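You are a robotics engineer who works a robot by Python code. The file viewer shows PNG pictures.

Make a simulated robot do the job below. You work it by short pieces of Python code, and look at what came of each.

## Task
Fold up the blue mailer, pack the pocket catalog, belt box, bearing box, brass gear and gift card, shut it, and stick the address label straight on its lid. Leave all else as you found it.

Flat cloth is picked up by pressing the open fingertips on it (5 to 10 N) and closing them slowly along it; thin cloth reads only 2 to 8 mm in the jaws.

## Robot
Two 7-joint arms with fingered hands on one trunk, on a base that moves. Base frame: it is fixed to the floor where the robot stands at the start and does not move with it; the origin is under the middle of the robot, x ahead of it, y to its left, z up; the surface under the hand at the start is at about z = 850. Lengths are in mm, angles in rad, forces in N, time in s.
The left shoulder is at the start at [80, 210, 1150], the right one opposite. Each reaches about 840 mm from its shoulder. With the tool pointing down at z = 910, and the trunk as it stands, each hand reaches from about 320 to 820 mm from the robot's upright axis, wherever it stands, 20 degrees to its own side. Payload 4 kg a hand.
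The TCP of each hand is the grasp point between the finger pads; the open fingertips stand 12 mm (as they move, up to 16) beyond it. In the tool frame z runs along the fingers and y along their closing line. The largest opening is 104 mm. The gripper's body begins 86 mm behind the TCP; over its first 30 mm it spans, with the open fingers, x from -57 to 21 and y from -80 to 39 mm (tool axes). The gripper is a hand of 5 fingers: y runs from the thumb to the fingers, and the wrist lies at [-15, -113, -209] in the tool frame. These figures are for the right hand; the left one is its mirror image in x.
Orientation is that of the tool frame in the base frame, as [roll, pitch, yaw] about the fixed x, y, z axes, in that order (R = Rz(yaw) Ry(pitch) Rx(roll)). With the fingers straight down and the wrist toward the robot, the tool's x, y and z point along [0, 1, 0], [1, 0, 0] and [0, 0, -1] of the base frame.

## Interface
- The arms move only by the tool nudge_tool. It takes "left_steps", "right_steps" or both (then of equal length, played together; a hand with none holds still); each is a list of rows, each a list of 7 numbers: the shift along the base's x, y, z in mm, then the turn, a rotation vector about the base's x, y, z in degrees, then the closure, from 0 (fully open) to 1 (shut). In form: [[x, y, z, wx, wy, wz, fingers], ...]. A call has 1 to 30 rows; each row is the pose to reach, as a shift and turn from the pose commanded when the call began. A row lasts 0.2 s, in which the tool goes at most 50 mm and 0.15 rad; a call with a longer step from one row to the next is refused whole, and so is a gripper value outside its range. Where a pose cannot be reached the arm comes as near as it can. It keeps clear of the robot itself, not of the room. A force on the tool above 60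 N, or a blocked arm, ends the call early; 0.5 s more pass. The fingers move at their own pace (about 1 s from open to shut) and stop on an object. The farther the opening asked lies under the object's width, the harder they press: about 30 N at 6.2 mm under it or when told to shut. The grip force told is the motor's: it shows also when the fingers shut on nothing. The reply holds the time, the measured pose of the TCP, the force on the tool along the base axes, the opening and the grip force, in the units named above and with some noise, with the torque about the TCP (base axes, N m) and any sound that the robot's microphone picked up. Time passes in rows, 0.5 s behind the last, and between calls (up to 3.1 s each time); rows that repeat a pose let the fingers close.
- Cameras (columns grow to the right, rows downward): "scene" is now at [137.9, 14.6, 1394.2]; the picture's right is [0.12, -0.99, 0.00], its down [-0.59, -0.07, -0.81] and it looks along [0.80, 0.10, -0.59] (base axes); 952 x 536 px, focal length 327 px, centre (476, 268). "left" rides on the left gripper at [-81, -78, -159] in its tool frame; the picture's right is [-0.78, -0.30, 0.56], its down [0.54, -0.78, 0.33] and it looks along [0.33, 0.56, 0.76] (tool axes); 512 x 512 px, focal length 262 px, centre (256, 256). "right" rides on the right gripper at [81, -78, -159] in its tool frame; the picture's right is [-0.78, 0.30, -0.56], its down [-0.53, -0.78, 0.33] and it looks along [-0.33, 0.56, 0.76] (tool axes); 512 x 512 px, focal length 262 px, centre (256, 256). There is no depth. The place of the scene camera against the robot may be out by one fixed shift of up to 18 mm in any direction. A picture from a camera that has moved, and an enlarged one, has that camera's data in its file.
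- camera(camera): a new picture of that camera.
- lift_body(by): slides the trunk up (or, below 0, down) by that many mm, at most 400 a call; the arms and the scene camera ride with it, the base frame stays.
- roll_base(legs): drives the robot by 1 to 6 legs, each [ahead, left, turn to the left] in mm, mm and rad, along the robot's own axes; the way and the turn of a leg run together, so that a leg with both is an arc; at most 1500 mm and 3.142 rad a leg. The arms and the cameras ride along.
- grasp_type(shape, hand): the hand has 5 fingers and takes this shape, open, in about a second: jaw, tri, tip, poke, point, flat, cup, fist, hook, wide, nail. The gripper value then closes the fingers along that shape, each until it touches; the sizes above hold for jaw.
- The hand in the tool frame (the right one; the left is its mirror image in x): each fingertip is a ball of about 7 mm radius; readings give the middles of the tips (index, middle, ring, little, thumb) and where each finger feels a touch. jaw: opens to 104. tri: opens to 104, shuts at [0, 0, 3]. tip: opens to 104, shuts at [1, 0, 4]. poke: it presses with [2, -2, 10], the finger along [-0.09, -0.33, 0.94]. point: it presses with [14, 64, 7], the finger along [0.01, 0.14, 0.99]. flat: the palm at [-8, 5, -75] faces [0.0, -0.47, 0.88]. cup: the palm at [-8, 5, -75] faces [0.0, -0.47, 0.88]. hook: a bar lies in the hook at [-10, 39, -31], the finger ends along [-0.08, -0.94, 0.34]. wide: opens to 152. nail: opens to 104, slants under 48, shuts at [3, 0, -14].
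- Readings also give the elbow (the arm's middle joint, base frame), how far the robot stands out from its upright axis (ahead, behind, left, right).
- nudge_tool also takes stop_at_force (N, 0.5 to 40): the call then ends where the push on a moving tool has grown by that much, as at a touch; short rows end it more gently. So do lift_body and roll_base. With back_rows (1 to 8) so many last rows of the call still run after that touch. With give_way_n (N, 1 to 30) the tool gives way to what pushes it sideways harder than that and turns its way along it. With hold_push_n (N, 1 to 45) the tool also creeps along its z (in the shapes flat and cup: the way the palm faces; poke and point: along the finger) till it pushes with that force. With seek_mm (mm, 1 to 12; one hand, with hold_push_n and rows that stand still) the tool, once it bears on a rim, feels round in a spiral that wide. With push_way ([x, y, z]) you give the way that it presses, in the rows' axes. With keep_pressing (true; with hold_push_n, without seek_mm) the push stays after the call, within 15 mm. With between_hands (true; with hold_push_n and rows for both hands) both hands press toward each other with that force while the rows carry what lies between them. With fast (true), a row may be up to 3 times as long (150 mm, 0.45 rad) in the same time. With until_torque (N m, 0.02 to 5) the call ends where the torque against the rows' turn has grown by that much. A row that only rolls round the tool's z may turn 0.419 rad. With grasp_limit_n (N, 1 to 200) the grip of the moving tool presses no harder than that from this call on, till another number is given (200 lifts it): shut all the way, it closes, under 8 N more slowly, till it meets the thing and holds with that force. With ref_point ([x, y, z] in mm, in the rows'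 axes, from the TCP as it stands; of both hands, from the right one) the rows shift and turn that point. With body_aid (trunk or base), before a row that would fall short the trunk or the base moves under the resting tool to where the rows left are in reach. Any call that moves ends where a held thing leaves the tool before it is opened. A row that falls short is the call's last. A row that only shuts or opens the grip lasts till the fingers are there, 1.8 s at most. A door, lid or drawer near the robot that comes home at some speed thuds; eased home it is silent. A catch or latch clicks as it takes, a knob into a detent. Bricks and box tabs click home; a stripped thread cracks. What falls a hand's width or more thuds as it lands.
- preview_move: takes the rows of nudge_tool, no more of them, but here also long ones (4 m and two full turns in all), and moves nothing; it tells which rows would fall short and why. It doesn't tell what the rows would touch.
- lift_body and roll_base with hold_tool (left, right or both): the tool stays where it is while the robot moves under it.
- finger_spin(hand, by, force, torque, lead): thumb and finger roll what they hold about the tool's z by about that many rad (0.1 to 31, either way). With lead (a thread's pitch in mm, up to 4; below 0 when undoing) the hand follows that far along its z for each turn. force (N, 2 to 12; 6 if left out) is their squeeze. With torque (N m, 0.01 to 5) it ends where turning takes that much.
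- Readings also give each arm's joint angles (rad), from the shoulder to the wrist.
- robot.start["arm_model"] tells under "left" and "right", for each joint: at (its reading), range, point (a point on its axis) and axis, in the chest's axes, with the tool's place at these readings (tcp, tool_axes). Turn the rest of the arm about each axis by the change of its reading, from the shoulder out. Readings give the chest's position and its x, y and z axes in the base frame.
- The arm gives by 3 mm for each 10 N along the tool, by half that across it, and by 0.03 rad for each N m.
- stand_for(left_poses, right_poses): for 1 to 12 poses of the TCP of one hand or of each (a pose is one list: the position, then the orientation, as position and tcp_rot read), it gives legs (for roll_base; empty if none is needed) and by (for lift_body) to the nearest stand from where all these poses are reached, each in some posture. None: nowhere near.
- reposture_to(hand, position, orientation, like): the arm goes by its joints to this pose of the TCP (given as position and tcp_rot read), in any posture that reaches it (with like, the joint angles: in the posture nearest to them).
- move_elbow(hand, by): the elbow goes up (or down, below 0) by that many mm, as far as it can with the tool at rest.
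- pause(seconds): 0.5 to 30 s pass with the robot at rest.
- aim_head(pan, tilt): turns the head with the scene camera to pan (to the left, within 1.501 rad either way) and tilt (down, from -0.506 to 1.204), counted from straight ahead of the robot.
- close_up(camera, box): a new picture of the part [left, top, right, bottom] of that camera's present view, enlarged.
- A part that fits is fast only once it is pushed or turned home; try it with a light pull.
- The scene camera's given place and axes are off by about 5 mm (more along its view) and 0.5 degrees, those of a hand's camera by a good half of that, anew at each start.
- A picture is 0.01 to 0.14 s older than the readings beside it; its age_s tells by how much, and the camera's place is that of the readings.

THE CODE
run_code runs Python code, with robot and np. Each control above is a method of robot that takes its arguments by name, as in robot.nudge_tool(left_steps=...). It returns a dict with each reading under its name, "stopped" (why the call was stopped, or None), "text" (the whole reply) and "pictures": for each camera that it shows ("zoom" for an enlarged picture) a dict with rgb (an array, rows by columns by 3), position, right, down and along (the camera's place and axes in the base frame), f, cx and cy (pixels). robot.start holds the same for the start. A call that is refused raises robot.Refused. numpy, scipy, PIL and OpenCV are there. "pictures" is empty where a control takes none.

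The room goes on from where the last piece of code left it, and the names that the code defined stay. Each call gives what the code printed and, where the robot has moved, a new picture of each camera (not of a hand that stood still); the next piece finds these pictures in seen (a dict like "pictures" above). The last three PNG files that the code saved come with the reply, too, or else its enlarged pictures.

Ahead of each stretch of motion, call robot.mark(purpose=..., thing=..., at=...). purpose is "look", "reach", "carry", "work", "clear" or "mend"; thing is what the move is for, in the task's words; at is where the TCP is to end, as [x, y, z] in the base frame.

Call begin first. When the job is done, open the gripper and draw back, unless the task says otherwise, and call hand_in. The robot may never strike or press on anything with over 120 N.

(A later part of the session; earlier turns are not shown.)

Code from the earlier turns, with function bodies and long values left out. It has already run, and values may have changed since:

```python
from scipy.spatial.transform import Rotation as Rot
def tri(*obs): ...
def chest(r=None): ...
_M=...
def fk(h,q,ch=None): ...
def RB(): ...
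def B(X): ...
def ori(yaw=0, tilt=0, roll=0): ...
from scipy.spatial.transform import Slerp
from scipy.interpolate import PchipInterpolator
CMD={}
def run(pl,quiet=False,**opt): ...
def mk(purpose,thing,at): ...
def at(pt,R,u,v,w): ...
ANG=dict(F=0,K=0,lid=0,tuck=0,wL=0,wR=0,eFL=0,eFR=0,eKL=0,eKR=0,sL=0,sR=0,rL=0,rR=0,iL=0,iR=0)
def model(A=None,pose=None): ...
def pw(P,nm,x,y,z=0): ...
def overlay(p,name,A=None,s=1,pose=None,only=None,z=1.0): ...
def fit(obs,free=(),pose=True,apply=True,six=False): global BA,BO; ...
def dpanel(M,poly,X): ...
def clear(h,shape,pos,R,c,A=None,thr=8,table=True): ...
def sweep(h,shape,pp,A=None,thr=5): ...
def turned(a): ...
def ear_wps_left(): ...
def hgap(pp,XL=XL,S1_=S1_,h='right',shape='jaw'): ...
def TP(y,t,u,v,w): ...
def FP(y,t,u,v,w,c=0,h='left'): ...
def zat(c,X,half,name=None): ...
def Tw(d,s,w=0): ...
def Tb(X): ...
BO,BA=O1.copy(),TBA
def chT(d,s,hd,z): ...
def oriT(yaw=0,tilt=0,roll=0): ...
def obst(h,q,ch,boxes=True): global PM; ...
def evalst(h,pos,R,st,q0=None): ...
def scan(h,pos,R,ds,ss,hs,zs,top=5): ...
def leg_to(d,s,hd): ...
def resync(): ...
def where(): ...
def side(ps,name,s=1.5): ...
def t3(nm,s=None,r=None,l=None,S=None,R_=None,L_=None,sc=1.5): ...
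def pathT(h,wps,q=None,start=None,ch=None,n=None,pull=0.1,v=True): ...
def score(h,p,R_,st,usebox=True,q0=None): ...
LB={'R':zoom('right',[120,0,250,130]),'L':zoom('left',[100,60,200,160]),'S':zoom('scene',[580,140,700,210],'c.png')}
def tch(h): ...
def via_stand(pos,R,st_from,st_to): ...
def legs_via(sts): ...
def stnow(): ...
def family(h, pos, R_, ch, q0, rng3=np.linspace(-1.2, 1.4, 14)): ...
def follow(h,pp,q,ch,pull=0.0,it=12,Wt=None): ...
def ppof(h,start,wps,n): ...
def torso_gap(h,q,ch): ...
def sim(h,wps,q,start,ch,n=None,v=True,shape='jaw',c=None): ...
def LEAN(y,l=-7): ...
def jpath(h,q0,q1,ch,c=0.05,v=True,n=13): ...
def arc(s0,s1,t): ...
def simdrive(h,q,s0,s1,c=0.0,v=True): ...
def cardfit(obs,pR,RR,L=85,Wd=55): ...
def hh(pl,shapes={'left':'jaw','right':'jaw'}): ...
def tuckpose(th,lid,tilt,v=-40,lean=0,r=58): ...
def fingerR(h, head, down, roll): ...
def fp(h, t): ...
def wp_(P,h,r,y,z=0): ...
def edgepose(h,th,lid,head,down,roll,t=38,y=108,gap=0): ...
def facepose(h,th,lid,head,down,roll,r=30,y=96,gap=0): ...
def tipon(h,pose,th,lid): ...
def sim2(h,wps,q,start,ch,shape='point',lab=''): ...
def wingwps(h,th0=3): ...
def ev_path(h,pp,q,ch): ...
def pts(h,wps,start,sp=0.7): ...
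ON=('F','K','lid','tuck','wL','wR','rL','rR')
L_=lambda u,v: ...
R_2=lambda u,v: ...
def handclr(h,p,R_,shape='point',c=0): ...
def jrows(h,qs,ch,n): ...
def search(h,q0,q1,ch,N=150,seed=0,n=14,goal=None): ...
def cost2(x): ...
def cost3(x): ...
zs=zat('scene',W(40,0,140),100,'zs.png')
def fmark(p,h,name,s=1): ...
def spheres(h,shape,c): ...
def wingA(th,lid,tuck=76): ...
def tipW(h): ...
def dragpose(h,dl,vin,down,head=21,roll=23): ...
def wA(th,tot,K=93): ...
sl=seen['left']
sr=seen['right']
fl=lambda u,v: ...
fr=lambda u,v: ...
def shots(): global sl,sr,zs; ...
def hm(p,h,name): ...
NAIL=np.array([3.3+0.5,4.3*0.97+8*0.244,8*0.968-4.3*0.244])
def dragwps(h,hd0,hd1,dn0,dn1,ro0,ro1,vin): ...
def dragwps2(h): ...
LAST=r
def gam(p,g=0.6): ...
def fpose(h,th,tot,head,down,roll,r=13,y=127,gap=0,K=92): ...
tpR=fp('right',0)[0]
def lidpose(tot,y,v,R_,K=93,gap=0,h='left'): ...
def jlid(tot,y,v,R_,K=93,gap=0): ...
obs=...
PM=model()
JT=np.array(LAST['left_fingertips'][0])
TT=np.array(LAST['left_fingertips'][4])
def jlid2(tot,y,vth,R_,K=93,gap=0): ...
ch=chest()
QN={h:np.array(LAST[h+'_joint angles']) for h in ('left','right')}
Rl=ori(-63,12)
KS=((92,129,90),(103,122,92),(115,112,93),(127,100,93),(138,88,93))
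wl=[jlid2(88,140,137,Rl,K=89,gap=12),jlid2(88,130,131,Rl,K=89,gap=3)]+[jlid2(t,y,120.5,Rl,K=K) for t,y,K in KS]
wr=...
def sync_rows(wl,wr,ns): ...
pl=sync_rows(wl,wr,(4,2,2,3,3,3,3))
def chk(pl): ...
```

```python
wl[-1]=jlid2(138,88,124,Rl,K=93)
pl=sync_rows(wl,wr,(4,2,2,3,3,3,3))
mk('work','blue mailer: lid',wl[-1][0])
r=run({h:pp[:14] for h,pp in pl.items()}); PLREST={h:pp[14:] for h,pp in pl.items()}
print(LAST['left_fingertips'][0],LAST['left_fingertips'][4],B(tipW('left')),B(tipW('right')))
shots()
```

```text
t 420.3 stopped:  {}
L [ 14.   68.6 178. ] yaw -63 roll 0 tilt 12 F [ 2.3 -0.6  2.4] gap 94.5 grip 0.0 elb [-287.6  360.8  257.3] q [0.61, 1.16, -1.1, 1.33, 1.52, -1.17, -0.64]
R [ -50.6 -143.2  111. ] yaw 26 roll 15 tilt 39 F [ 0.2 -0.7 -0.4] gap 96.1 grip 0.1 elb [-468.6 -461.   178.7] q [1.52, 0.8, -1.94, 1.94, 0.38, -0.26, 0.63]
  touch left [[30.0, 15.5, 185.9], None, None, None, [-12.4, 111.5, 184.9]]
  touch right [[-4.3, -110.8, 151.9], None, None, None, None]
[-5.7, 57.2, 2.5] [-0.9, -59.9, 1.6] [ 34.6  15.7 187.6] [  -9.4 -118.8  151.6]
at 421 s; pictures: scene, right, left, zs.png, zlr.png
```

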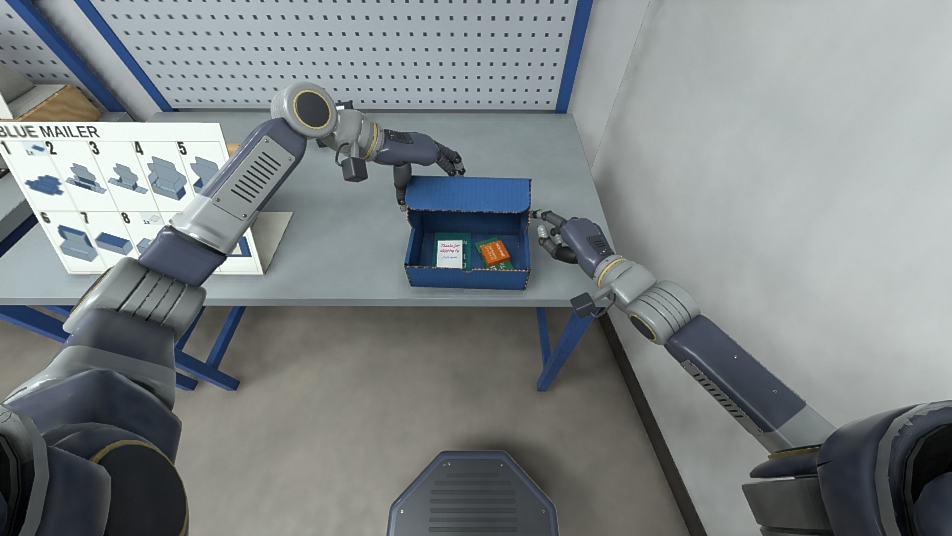

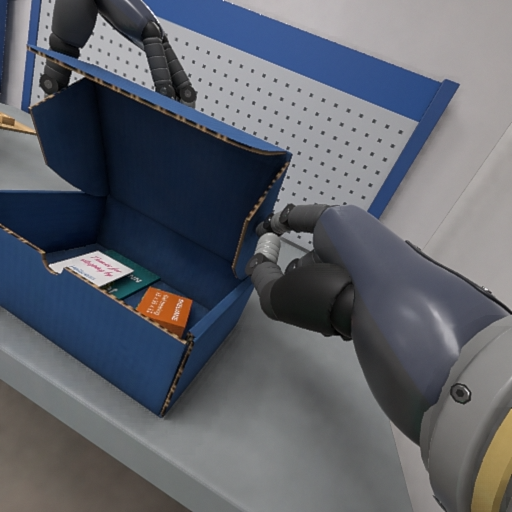

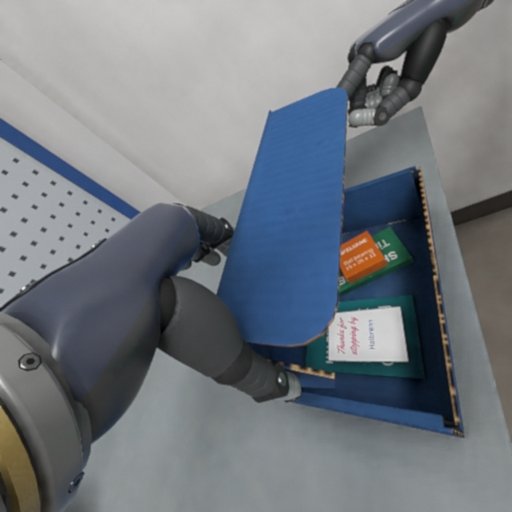

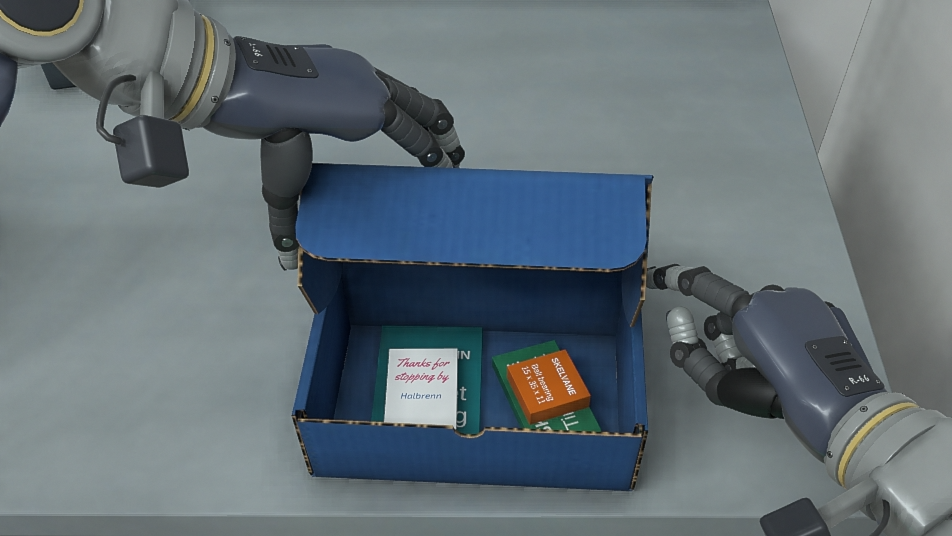

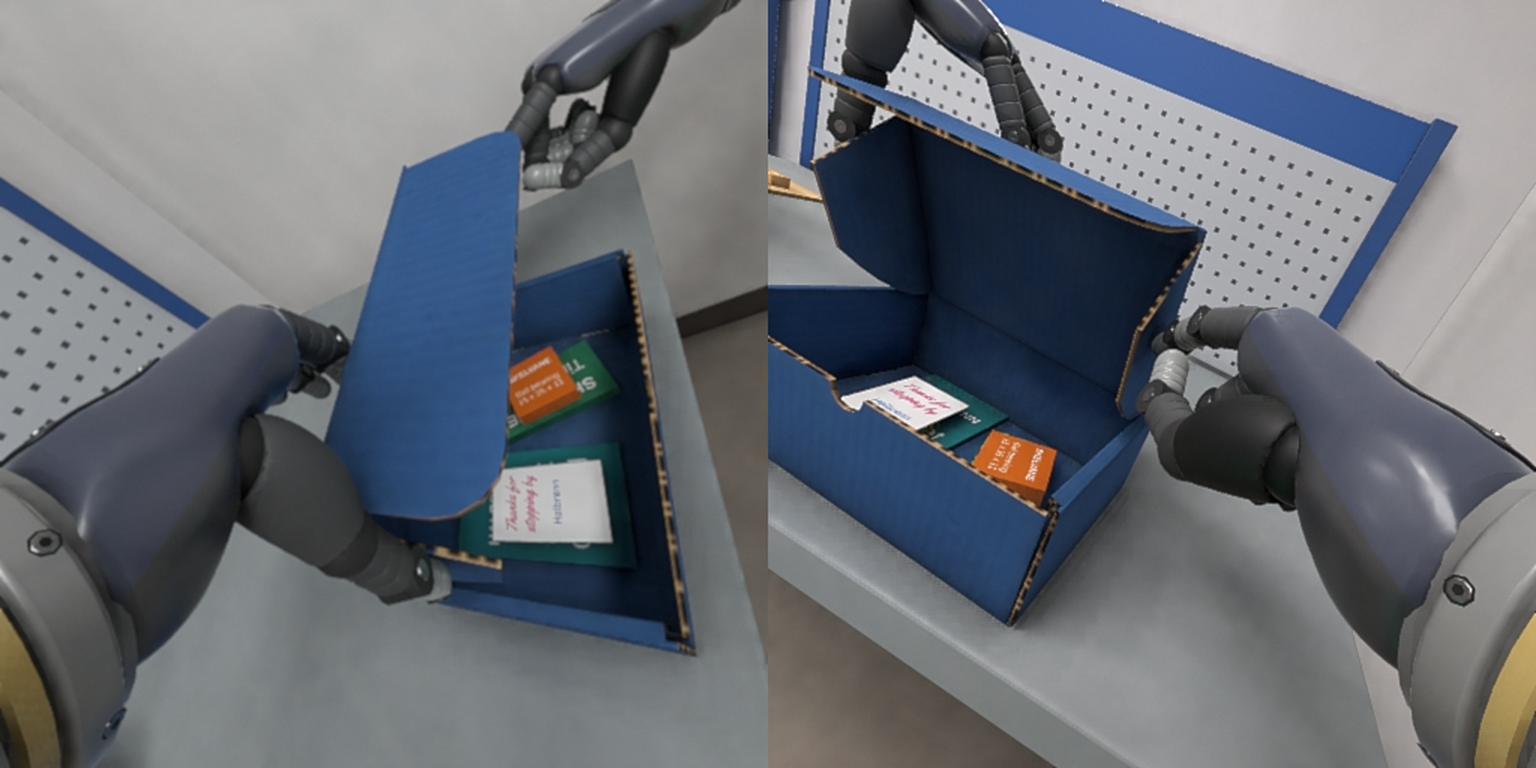

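```python
r=run(PLREST)
print(LAST['left_fingertips'][0],LAST['left_fingertips'][4],B(tipW('left')),B(tipW('right')))
shots()
```

```text
t 424.4 stopped:  {}
L [ -6.9  72.9 140.8] yaw -63 roll 0 tilt 13 F [-1.2  3.2  8.4] gap 91.0 grip 0.0 elb [-312.4  366.6  230.6] q [0.68, 1.06, -1.16, 1.41, 1.48, -1.12, -0.66]
R [ -75.5 -145.9   80.1] yaw 26 roll 15 tilt 34 F [ 0.5 -0.2 -0.7] gap 96.1 grip 0.1 elb [-478.4 -470.7  186.3] q [1.57, 0.84, -2.04, 1.95, 0.4, -0.27, 0.63]
  touch left [[8.3, 24.3, 144.7], None, None, None, [-34.3, 110.5, 188.4]]
  !! left off by [0.7 0.7 4. ]
[-4.9, 52.3, 4.2] [-1.3, -55.8, 1.7] [ 12.5  24.4 148.4] [ -30.7 -119.7  117.1]
at 425 s; pictures: scene, right, left, zs.png, zlr.png
```

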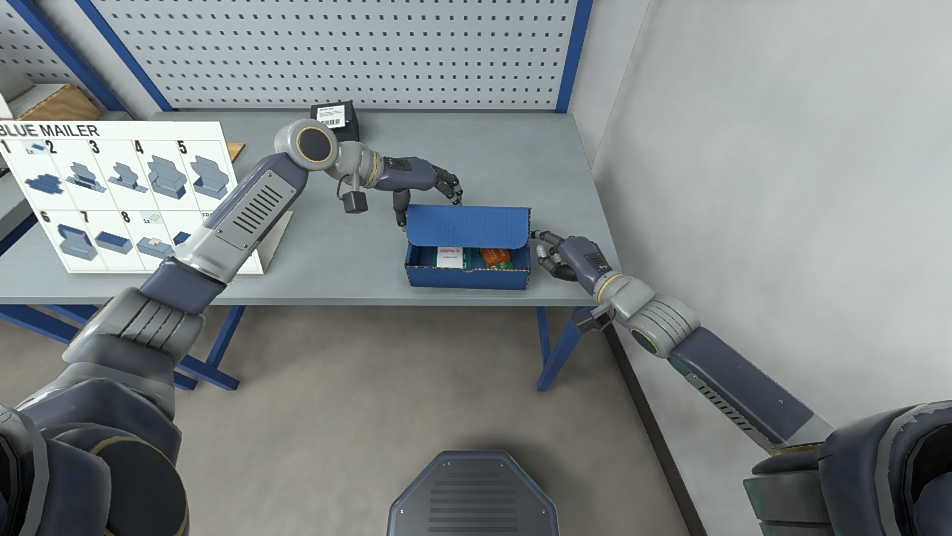

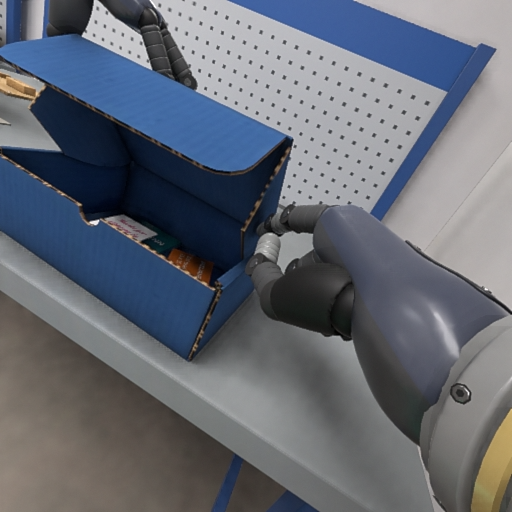

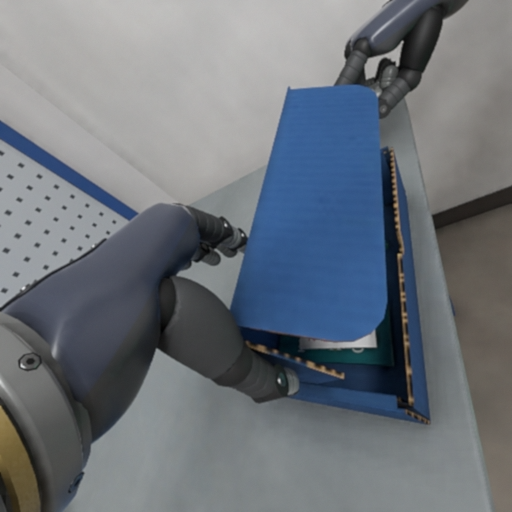

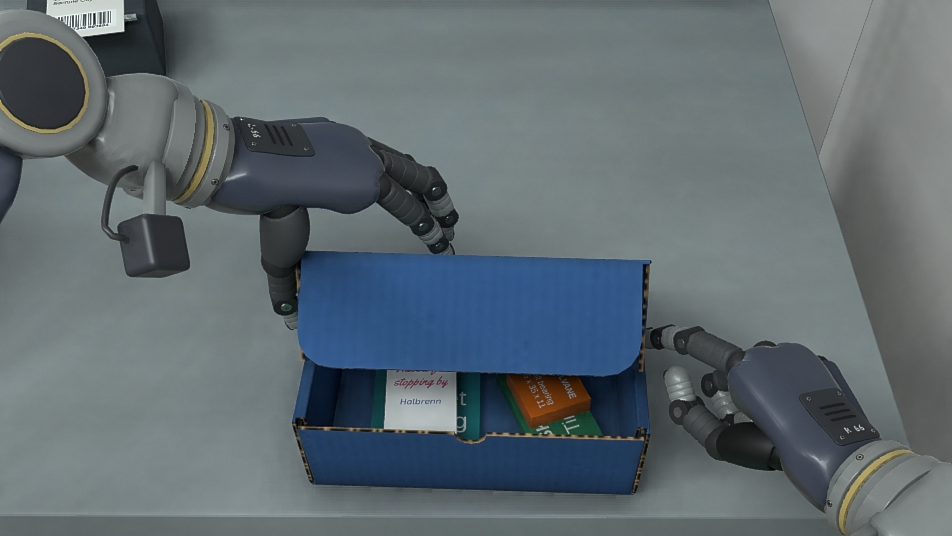

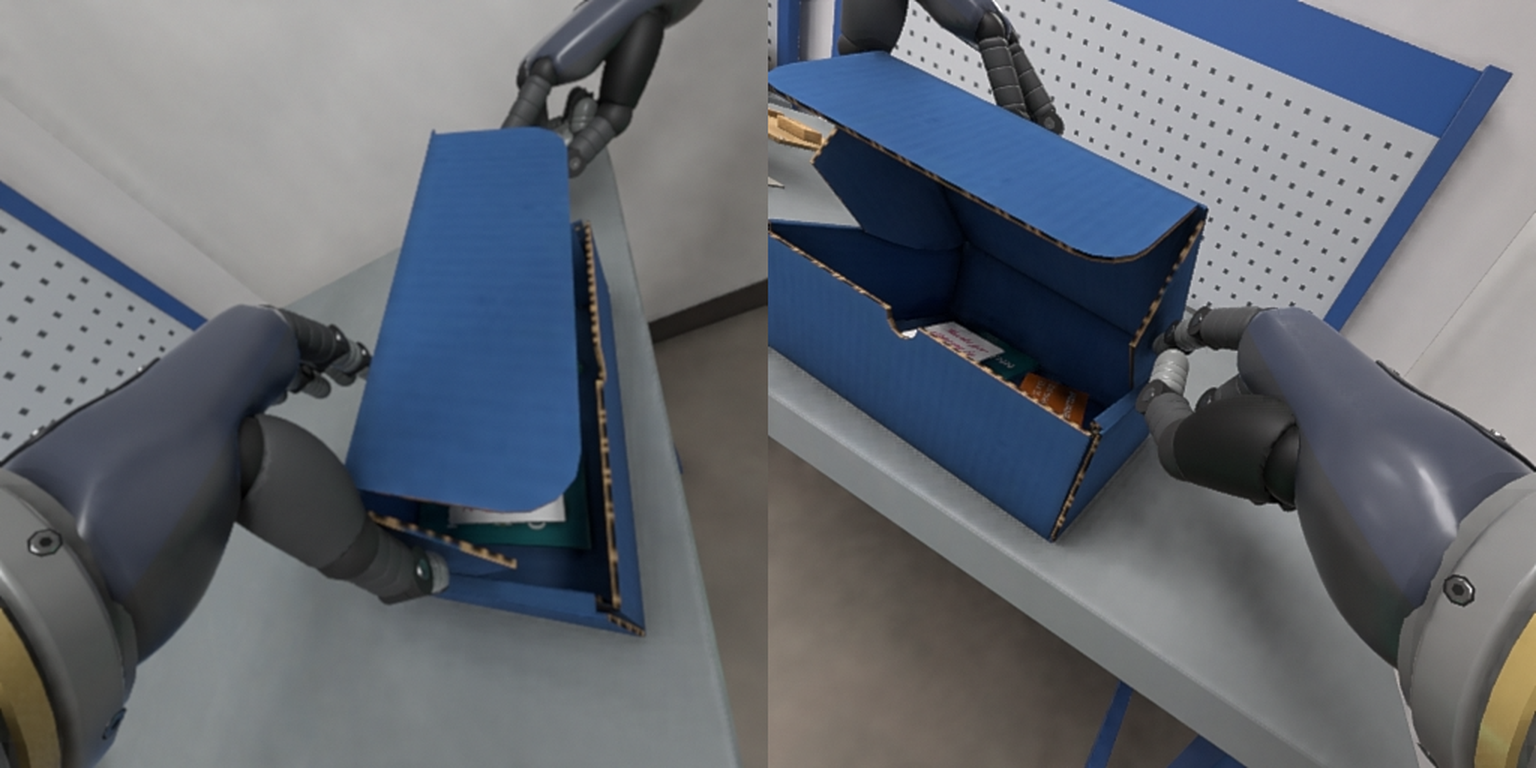

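```python
obs=[(zs,'F',0,-119,313,483),(zs,'F',77.5,-119,295,426),(zs,'F',77.5,119,647,438),(zs,'F',0,119,635,493),(zs,'lid',150,-112,651,261),(zs,'tuck',72,85,333,367),(zs,'tuck',72,-85,611,376),
 (sl,'wL',69,-119,*L_(515,565)),(sl,'lid',150,-112,*L_(433,130)),(sl,'F',77.5,-119,*L_(617,612)),(sl,'F',77.5,119,*L_(582,224)),(sl,'F',0,-119,*L_(645,632)),(sl,'tuck',72,85,*L_(578,472)),(sl,'tuck',72,-85,*L_(566,143)),(sl,'tuck',0,105,*L_(360,490)),
 (sr,'wL',69,-119,*R_2(814,163)),(sr,'wL',69,-66,*R_2(862,230)),(sr,'wR',69,119,*R_2(1132,343)),(sr,'lid',150,-112,*R_2(1208,209)),(sr,'F',77.5,119,*R_2(1094,436)),(sr,'F',0,119,*R_2(1054,541)),(sr,'tuck',72,-85,*R_2(1082,253)),(sr,'lid',0,111,*R_2(963,243))]
ANG.update(wL=90,wR=90,lid=40,K=93)
x=fit(obs,free=('lid','K','wL','wR','tuck','F'),apply=True); PM=model(); print('hinge',B(pw(PM,'lid',0,0)),'top',B(pw(PM,'lid',150,0)),'tuck tip',B(pw(PM,'tuck',72,0)),'F top',B(pw(PM,'F',77.5,50)),'wing corner',B(pw(PM,'wL',69,-66)),B(pw(PM,'wR',69,66)))
M=PM['lid'][0]; print('tip on lid',(np.linalg.inv(M)@np.r_[tipW('left'),1])[:3].round(1), np.array(LAST['left_ft_torque'])@RB())
overlay(sl,'ovl.png',s=2,only=ON+('base',)); overlay(sr,'ovr.png',s=2,only=ON+('base',))
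```

```text
pose [-4.5  0.8  1.2  0.   0.  -0. ] {'lid': 39.0, 'K': 93.1, 'wL': 88.0, 'wR': 88.5, 'tuck': 76.1, 'F': 87.2} res [1.4 1.6 0.3 3.  3.5 2.6 0.6 2.  0.6 0.3 1.2 0.4 4.9 2.7 5.3 2.3 1.8 0.4 1.3 1.1 2.6 1.7 1.8]
hinge [72.8  0.  79.9] top [-27.8   0.  191.1] tuck tip [-91.3   0.  157.2] F top [-80.8 -50.   78.9] wing corner [-22.7 112.4  82.6] [ -22.7 -111.8   82.6]
tip on lid [87.9 23.3 -4.9] [-0.4 -0.2  0.1]
at 425 s; pictures: ovl.png, ovr.png
```

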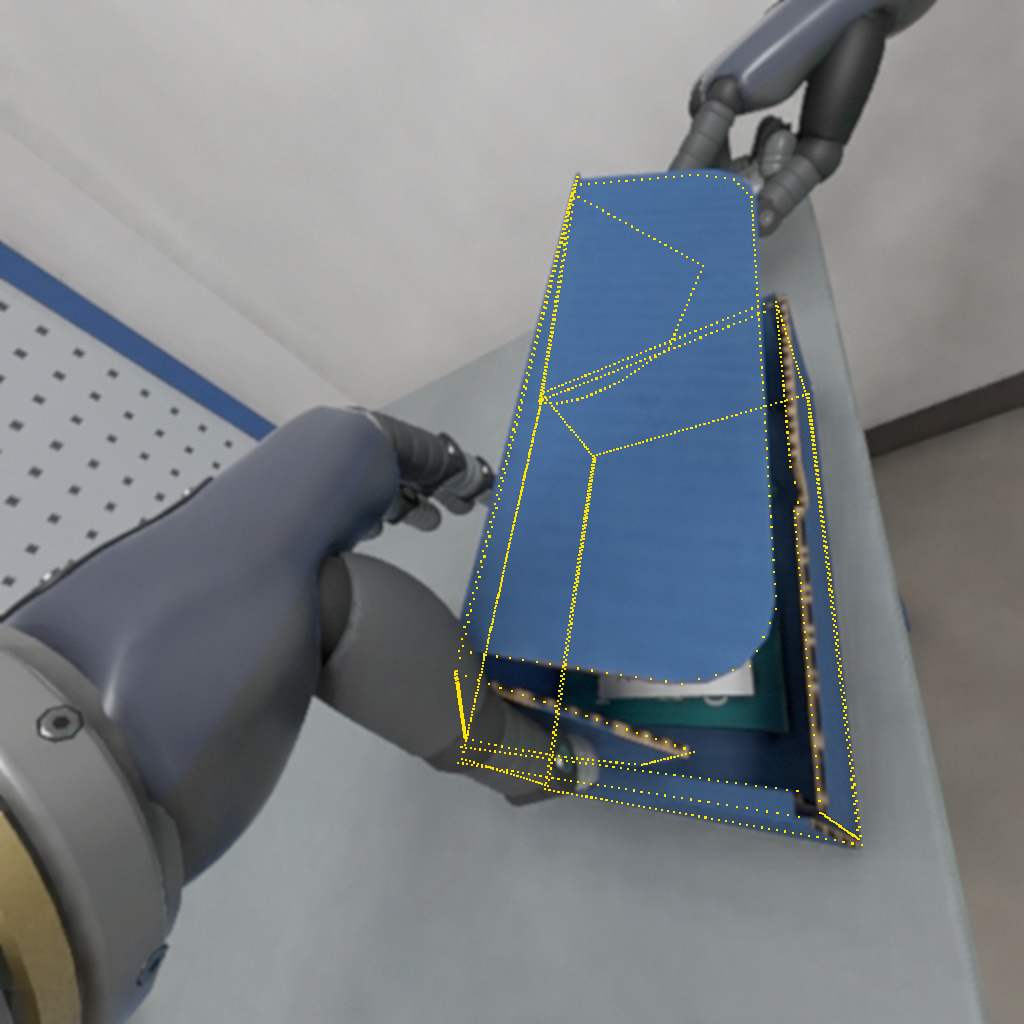

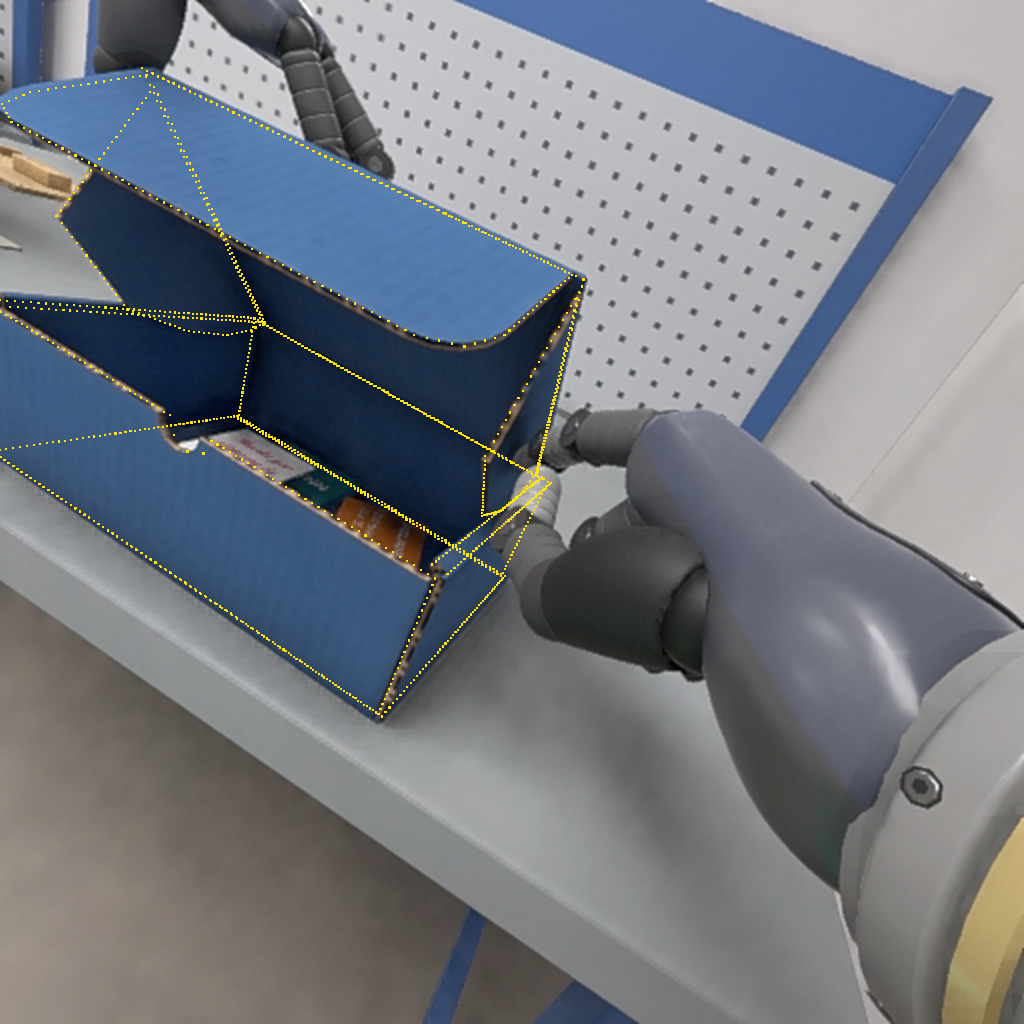

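```python
ch=chest(); print('cmd tip',B(CMD['left'][0]+CMD['left'][1]@JT))
def LA(tot,th,K=93): return {'K':K,'lid':tot-K,'tuck':th,'wL':88,'wR':88}
def lp(tot,R_,y=88,v=19,gap=-5,K=93): return pw(model(LA(tot,76,K)),'lid',y,v,-(8.55+gap))-R_@JT,R_,0.0
def tp_(tot,th,R_,r=45,v=0,gap=0,K=93): return pw(model(LA(tot,th,K)),'tuck',r,v,-(8.55+gap))-R_@tpR,R_,0.0
Rl=ori(-82,12); tl0=CMD['left'][0]+CMD['left'][1]@JT
for hd,dn,ro in ((50,25,-10),(55,35,-15),(60,25,0),(45,35,10),(65,35,0)):
    Rr=fingerR('right',hd,dn,ro); R0=CMD['right'][1]; Rm_=Slerp([0,1],Rot.from_matrix([R0,Rr]))
    wl=[(tl0+[0,0,1]-ori(-73,12)@JT,ori(-73,12),0),lp(134,Rl),lp(141,Rl),lp(147,Rl)]
    wr=[(at(tpR,R0,-45,-142,132),R0),(at(tpR,Rm_(0.5).as_matrix(),-112,-125,178),Rm_(0.5).as_matrix()),(at(tpR,Rr,-118,-55,178),Rr),tp_(147,76,Rr,gap=12)]
    pl=sync_rows(wl,wr,(3,4,3,4)); print('==',hd,dn,ro)
    w2=[tp_(147,th,Rr) for th in (76,86,97,108)]+[tp_(t,108,Rr) for t in (151,156)]
    full={'right':pl['right']+w2}; chk(full)
    TOT=np.interp(np.arange(1,15),[0,3,7,10,14],[132,132,134,141,147])
    print([min([c for c in clear('right','point',p[0],p[1],0,LA(t,76),thr=40)]+[(40,)])[0] for p,t in zip(pl['right'],TOT)])
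    print([[c for c in clear('right','point',*w,LA(t,th),thr=10) if c[1]!='itip'][:2] for w,(t,th) in zip(w2,((147,76),(147,86),(147,97),(147,108),(151,108),(156,108)))],hh(pl,{'left':'jaw','right':'point'}).min())
chk({'left':pl['left']+[lp(t,Rl) for t in (151,156)]})
print([[c for c in clear('left','jaw',p[0]+[0,0,3],p[1],0,LA(t,76),thr=6) if c[1]!='itip'][:2] for p,t in zip(pl['left']+[lp(t,Rl) for t in (151,156)],list(TOT)+[151,156])])
```

```text
cmd tip [ 18.1  16.2 145.1]
== 50 25 -10
right margin 0.06 [1.53, 0.58, -2.23, 1.71, 0.21, 0.17, 0.36] torso 97 err 0.0 maxrot 0.069 maxstep 28 card 514 table 67
[11, 19, 22, 21, 22, 27, 33, 32, 35, 32, 25, 18, 9, 0]
[[(-11, 'lPIP', 'tuck'), (-11, 'rPIP', 'tuck')], [(-8, 'lPIP', 'tuck'), (-7, 'rPIP', 'tuck')], [(-4, 'lPIP', 'tuck'), (-2, 'rPIP', 'tuck')], [(0, 'lPIP', 'tuck'), (2, 'rPIP', 'tuck')], [(0, 'lPIP', 'F'), (0, 'rPIP', 'F')], [(-6, 'lPIP', 'F'), (-3, 'rPIP', 'F')]] 88.0
== 55 35 -15
right margin 0.15 [1.36, 0.75, -2.12, 1.84, 0.32, -0.08, 0.48] torso 109 err 0.0 maxrot 0.057 maxstep 27 card 517 table 83
[10, 19, 22, 20, 21, 26, 33, 32, 35, 38, 31, 25, 16, 6]
[[(-6, 'lPIP', 'tuck'), (-5, 'rPIP', 'tuck')], [(-4, 'lPIP', 'tuck'), (-2, 'rPIP', 'tuck')], [(-1, 'lPIP', 'tuck'), (1, 'rPIP', 'tuck')], [(2, 'lPIP', 'tuck'), (5, 'rPIP', 'tuck')], [(3, 'lPIP', 'tuck'), (6, 'rPIP', 'tuck')], [(-4, 'lPIP', 'F'), (-2, 'rPIP', 'F')]] 88.0
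== 60 25 0
right margin 0.19 [1.16, 0.89, -2.11, 1.56, 0.3, 0.43, 0.42] torso 117 err 0.0 maxrot 0.113 maxstep 28 card 523 table 61
[10, 19, 22, 20, 20, 26, 33, 32, 35, 24, 16, 8, 0, -10]
[[(-11, 'mPIP', 'tuck'), (-6, 'mDIP', 'tuck')], [(-9, 'mPIP', 'tuck'), (-4, 'rPIP', 'tuck')], [(-6, 'mPIP', 'tuck'), (-6, 'rPIP', 'tuck')], [(-9, 'rPIP', 'tuck'), (-3, 'lPIP', 'tuck')], [(-10, 'rPIP', 'tuck'), (-4, 'lPIP', 'tuck')], [(-11, 'rPIP', 'tuck'), (-9, 'mPIP', 'F')]] 88.0
== 45 35 10
right margin 0.14 [1.34, 0.77, -2.1, 1.83, 0.14, -0.06, 0.32] torso 109 err 0.0 maxrot 0.104 maxstep 25 card 517 table 90
[10, 18, 22, 21, 21, 27, 33, 32, 35, 39, 36, 30, 22, 12]
[[(0, 'rPIP', 'tuck'), (2, 'lPIP', 'tuck')], [(0, 'rPIP', 'tuck'), (2, 'lPIP', 'tuck')], [(1, 'lPIP', 'tuck'), (1, 'rPIP', 'tuck')], [(-1, 'lPIP', 'tuck'), (1, 'rPIP', 'tuck')], [(-1, 'lPIP', 'tuck'), (1, 'rPIP', 'tuck')], [(-1, 'lPIP', 'tuck'), (1, 'rPIP', 'tuck')]] 88.0
== 65 35 0
right margin 0.24 [1.02, 1.15, -2.13, 1.63, 0.41, 0.32, 0.53] torso 122 err 0.0 maxrot 0.121 maxstep 26 card 524 table 81
[10, 18, 22, 21, 21, 27, 33, 32, 35, 27, 21, 13, 4, -6]
[[(-8, 'mPIP', 'tuck'), (-7, 'rPIP', 'tuck')], [(-7, 'mPIP', 'tuck'), (-6, 'rPIP', 'tuck')], [(-6, 'rPIP', 'tuck'), (-5, 'mPIP', 'tuck')], [(-6, 'palm2', 'tuck'), (-6, 'rPIP', 'tuck')], [(-9, 'palm2', 'tuck'), (-7, 'rPIP', 'tuck')], [(-12, 'palm2', 'tuck'), (-7, 'rPIP', 'tuck')]] 88.0
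left margin 0.67 [0.59, 1.07, -1.12, 1.15, 1.68, -1.31, -1.11] torso 99 err 0.0 maxrot 0.051 maxstep 8 card 166 table 160
[[(2, 'tMP', 'lid'), (2, 'tMP', 'wL')], [(4, 'tMP', 'lid'), (4, 'tMP', 'wL')], [], [], [], [], [], [], [], [], [], [], [], [], [], [(6, 'mtip', 'lid')]]
at 425 s; pictures: none, as the robot has not moved
```

```python
res=[]; q0=np.array(LAST['right_joint angles']); lo,hi=_M['right']['rng'].T
ST=((147,76),(147,92),(147,108),(156,108)); MP={s:model(LA(*s)) for s in ST}
n_,S_=spheres('right','point',0); msk=np.array([k!='itip' for k in n_])
for hd in (10,20,30,40):
  for dn in (30,40,50,60):
    for ro in (-15,0,15,30):
        Rr=fingerR('right',hd,dn,ro); cl=1e9; ws=[]
        for s in ST:
            P=MP[s]; p=pw(P,'tuck',45,-5,-8.55)-Rr@tpR; X=(p+S_[:,:3]@Rr.T)[msk]; ws.append((p,Rr,0))
            cl=min(cl,min((dpanel(*P[nm],X)-S_[msk,3]).min() for nm in ('tuck','F','lid','sR')))
        if cl<3: continue
        pp=pts('right',[(ws[0][0]+RB()@[-15,-60,35],Rr,0)]+ws,CMD['right'],1.0); Q=np.array(follow('right',pp,q0,ch,it=5))
        res.append((np.minimum(Q-lo,hi-Q).min().round(2),round(cl),hd,dn,ro,round(min(torso_gap('right',q_,ch) for q_ in Q[::3])),round(float((Rr@NAIL)@RB()@[0.97,0,-0.26]),1),Q[-1].round(2).tolist()))
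for r_ in sorted(res,reverse=True)[:16]: print(r_)
```

```text
(np.float64(0.31), 6, 30, 40, 30, 112, 4.9, [1.29, 0.78, -2.08, 1.98, -0.06, -0.39, 0.29])
(np.float64(0.27), 9, 40, 50, 0, 112, 5.2, [1.19, 0.79, -1.99, 2.04, 0.12, -0.65, 0.6])
(np.float64(0.27), 7, 40, 60, 0, 120, 5.0, [0.94, 1.05, -1.87, 2.06, 0.34, -0.85, 0.76])
(np.float64(0.25), 9, 20, 60, 30, 116, 5.2, [0.82, 1.15, -1.88, 2.07, 0.29, -0.97, 0.68])
(np.float64(0.25), 8, 30, 60, 15, 122, 5.1, [0.89, 1.08, -1.88, 2.07, 0.29, -0.9, 0.71])
(np.float64(0.24), 13, 20, 40, 30, 81, 6.2, [1.42, 0.57, -2.19, 2.03, -0.32, -0.59, 0.35])
(np.float64(0.24), 10, 30, 50, 15, 105, 5.5, [1.15, 0.79, -1.99, 2.06, 0.01, -0.73, 0.55])
(np.float64(0.23), 12, 30, 40, 15, 89, 5.7, [1.51, 0.56, -2.21, 1.99, -0.17, -0.44, 0.37])
(np.float64(0.22), 11, 20, 50, 30, 95, 5.8, [1.04, 0.85, -1.97, 2.08, -0.06, -0.86, 0.53])
(np.float64(0.22), 9, 40, 50, -15, 86, 6.2, [1.3, 0.55, -2.04, 2.07, -0.02, -0.8, 0.7])
(np.float64(0.22), 8, 40, 40, 0, 100, 5.1, [1.5, 0.6, -2.18, 1.96, 0.02, -0.35, 0.43])
(np.float64(0.21), 10, 30, 50, 0, 77, 6.5, [1.28, 0.53, -2.06, 2.08, -0.15, -0.85, 0.63])
(np.float64(0.21), 7, 40, 60, -15, 100, 6.1, [0.93, 0.8, -1.81, 2.09, 0.19, -1.08, 0.87])
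(np.float64(0.2), 8, 30, 60, 0, 96, 6.2, [0.89, 0.82, -1.82, 2.09, 0.12, -1.12, 0.82])
(np.float64(0.2), 8, 30, 30, 30, 100, 5.0, [1.57, 0.59, -2.22, 1.88, -0.19, -0.1, 0.15])
(np.float64(0.19), 14, 10, 40, 30, 47, 7.4, [1.51, 0.4, -2.34, 2.04, -0.61, -0.79, 0.47])
at 425 s; pictures: none, as the robot has not moved
```

```python
Rr=fingerR('right',35,48,8); R0=CMD['right'][1]; Rm_=Slerp([0,1],Rot.from_matrix([R0,Rr]))
wl=[(tl0+[0,0,1]-ori(-73,12)@JT,ori(-73,12),0),lp(134,Rl),lp(141,Rl),lp(147,Rl)]
wr=[(at(tpR,R0,-42,-140,132),R0),(at(tpR,Rm_(0.5).as_matrix(),-98,-125,176),Rm_(0.5).as_matrix()),(at(tpR,Rr,-108,-55,176),Rr),tp_(147,76,Rr,gap=14,v=-5)]
pl=sync_rows(wl,wr,(3,4,3,4)); chk(pl)
cl=[min([c for c in clear('right','point',p[0],p[1],0,LA(t,76),thr=40)]+[(40,)])[0] for p,t in zip(pl['right'],TOT)]; print(cl,hh(pl,{'left':'jaw','right':'point'}).min())
print([min([c for c in clear('right','point',p[0],p[1],0,LA(t-4,76),thr=40)]+[(40,)])[0] for p,t in zip(pl['right'],TOT)])
if min(cl)>7:
    mk('work','blue mailer: lid',wl[-1][0])
    r=run(pl); print(LAST['left_fingertips'][0],B(tipW('left')),B(tipW('right'))); shots()
```

```text
left margin 0.67 [0.57, 1.11, -1.11, 1.12, 1.7, -1.32, -1.1] torso 100 err 0.0 maxrot 0.051 maxstep 5 card 166 table 171
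right margin 0.21 [1.19, 0.82, -1.97, 2.21, 0.08, -0.8, 0.58] torso 98 err 0.0 maxrot 0.084 maxstep 25 card 524 table 109
[9, 16, 20, 17, 21, 19, 24, 23, 28, 31, 31, 27, 21, 14] 90.0
[8, 16, 19, 17, 25, 21, 23, 18, 21, 25, 25, 21, 15, 8]
t 428.2 stopped:  {}
L [  1.   79.  123.3] yaw -82 roll -0 tilt 12 F [ 0.7 -0.2  2.5] gap 96.4 grip 0.1 elb [-275.8  354.7  238. ] q [0.58, 1.1, -1.11, 1.14, 1.7, -1.32, -1.09]
R [-132.2  -52.8  119.9] yaw 39 roll -9 tilt 28 F [-0.2  0.6  0.8] gap 96.1 grip 0.0 elb [-410.2 -443.6  179.2] q [1.22, 0.8, -1.99, 2.23, 0.06, -0.8, 0.56]
  touch left [[0.5, 26.9, 125.6], None, None, None, None]
[-6.0, 52.0, 5.4] [  2.5  26.7 129.2] [-100.9   -4.3  146.8]
at 429 s; pictures: scene, right, left, zs.png, zlr.png
```

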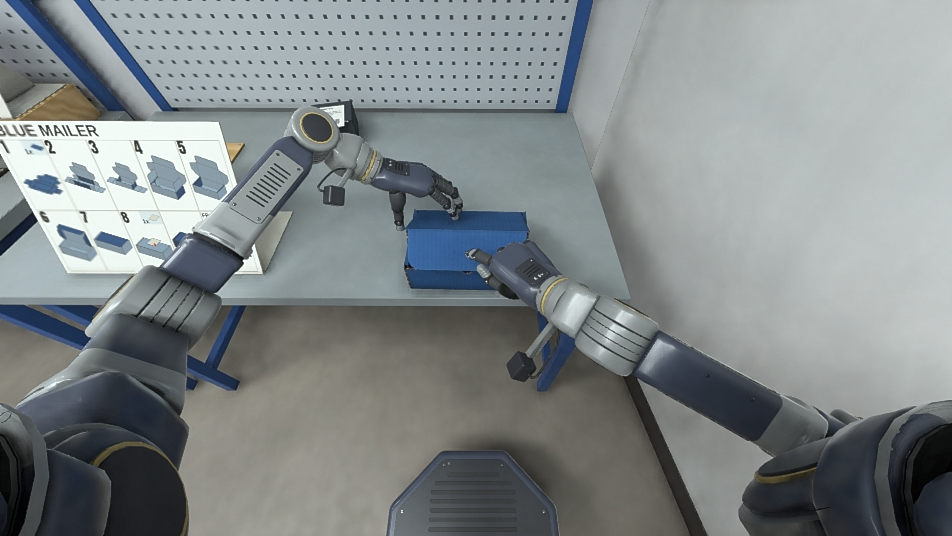

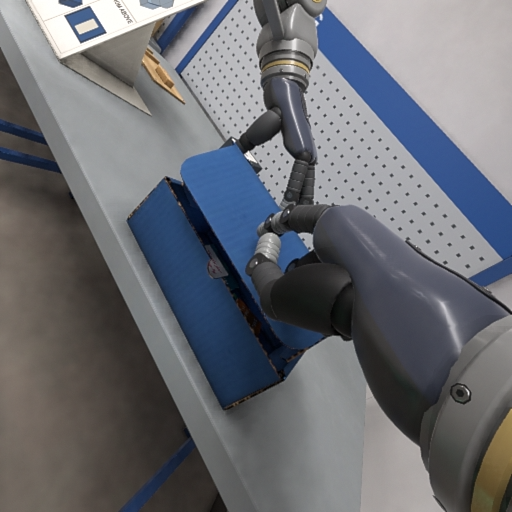

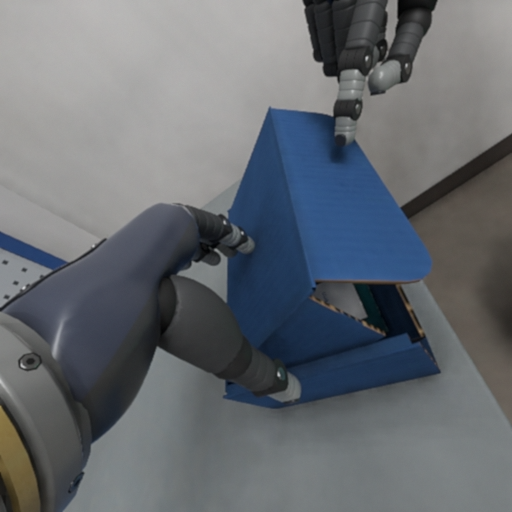

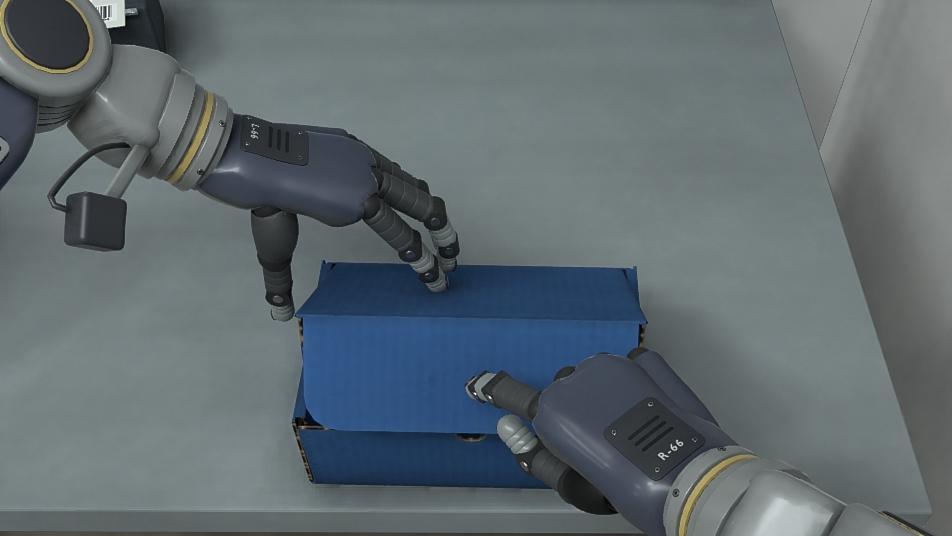

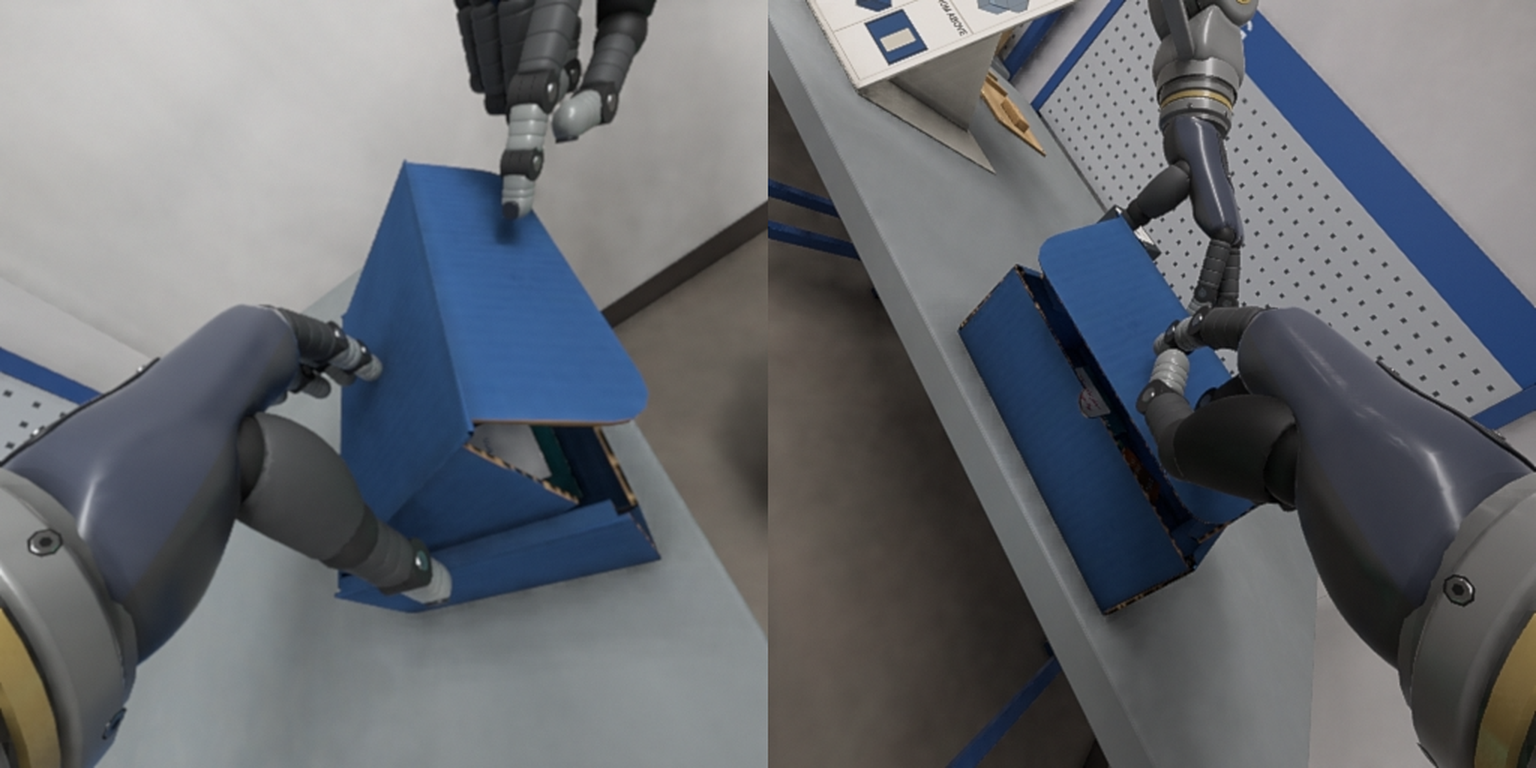

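```python
obs=[(zs,'F',0,-119,312,482),(zs,'F',77.5,-119,294,426),(zs,'lid',150,-112,647,323),(zs,'lid',150,112,297,316),(zs,'tuck',72,85,331,430),
 (sl,'wL',69,-119,*L_(577,501)),(sl,'lid',150,-112,*L_(405,161)),(sl,'lid',150,112,*L_(471,432)),(sl,'F',77.5,-119,*L_(636,506)),(sl,'F',0,-119,*L_(659,558)),(sl,'tuck',72,85,*L_(645,385)),(sl,'tuck',52,105,*L_(603,424)),
 (sr,'F',77.5,119,*R_2(1192,570)),(sr,'F',0,119,*R_2(1106,613)),(sr,'F',77.5,-119,*R_2(1019,267)),(sr,'F',0,-119,*R_2(960,331)),(sr,'tuck',72,85,*R_2(1042,268)),(sr,'lid',150,112,*R_2(1119,212)),
 (zs,'K',78.5,118,325,262),(zs,'K',78.5,-118,635,268)]
ANG.update(lid=55)
x=fit(obs,free=('lid','K','tuck','F'),apply=True); PM=model(); print('hinge',B(pw(PM,'lid',0,0)),'top',B(pw(PM,'lid',150,0)),'tuck tip',B(pw(PM,'tuck',72,0)),'F top',B(pw(PM,'F',77.5,50)),Tb(BO))
M=PM['lid'][0]; print('tip on lid',(np.linalg.inv(M)@np.r_[tipW('left'),1])[:3].round(1))
print('corner L',B(tri((zs,297,316),(sl,*L_(471,432)))[0]),'corner R',B(tri((zs,647,323),(sl,*L_(405,161)))[0]),'F top L',B(tri((zs,294,426),(sl,*L_(636,506)),(sr,*R_2(1019,267)))[0]))
overlay(sl,'ovl.png',s=2,only=ON+('base',)); overlay(zs,'ov.png',only=ON)
```

```text
pose [-3.1  0.7  0.4  0.   0.   0. ] {'lid': 56.1, 'K': 91.3, 'tuck': 74.9, 'F': 87.4} res [1.9 1.5 2.9 2.9 2.8 1.5 2.  3.1 3.4 2.8 3.5 2.5 2.7 3.1 4.7 3.4 0.8 2.8 2.7 4.5]
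hinge [75.2  0.  80. ] top [-51.2   0.  160.8] tuck tip [-104.5   -0.   112.3] F top [-80.5 -50.   78.9] [ 99.8 -90.5   0. ]
tip on lid [85.  26.1 -4.1]
corner L [-53.  109.1 160.3] corner R [ -53.6 -108.6  161.9] F top L [-82.  118.4  84.3]
at 429 s; pictures: ovl.png, ov.png
```

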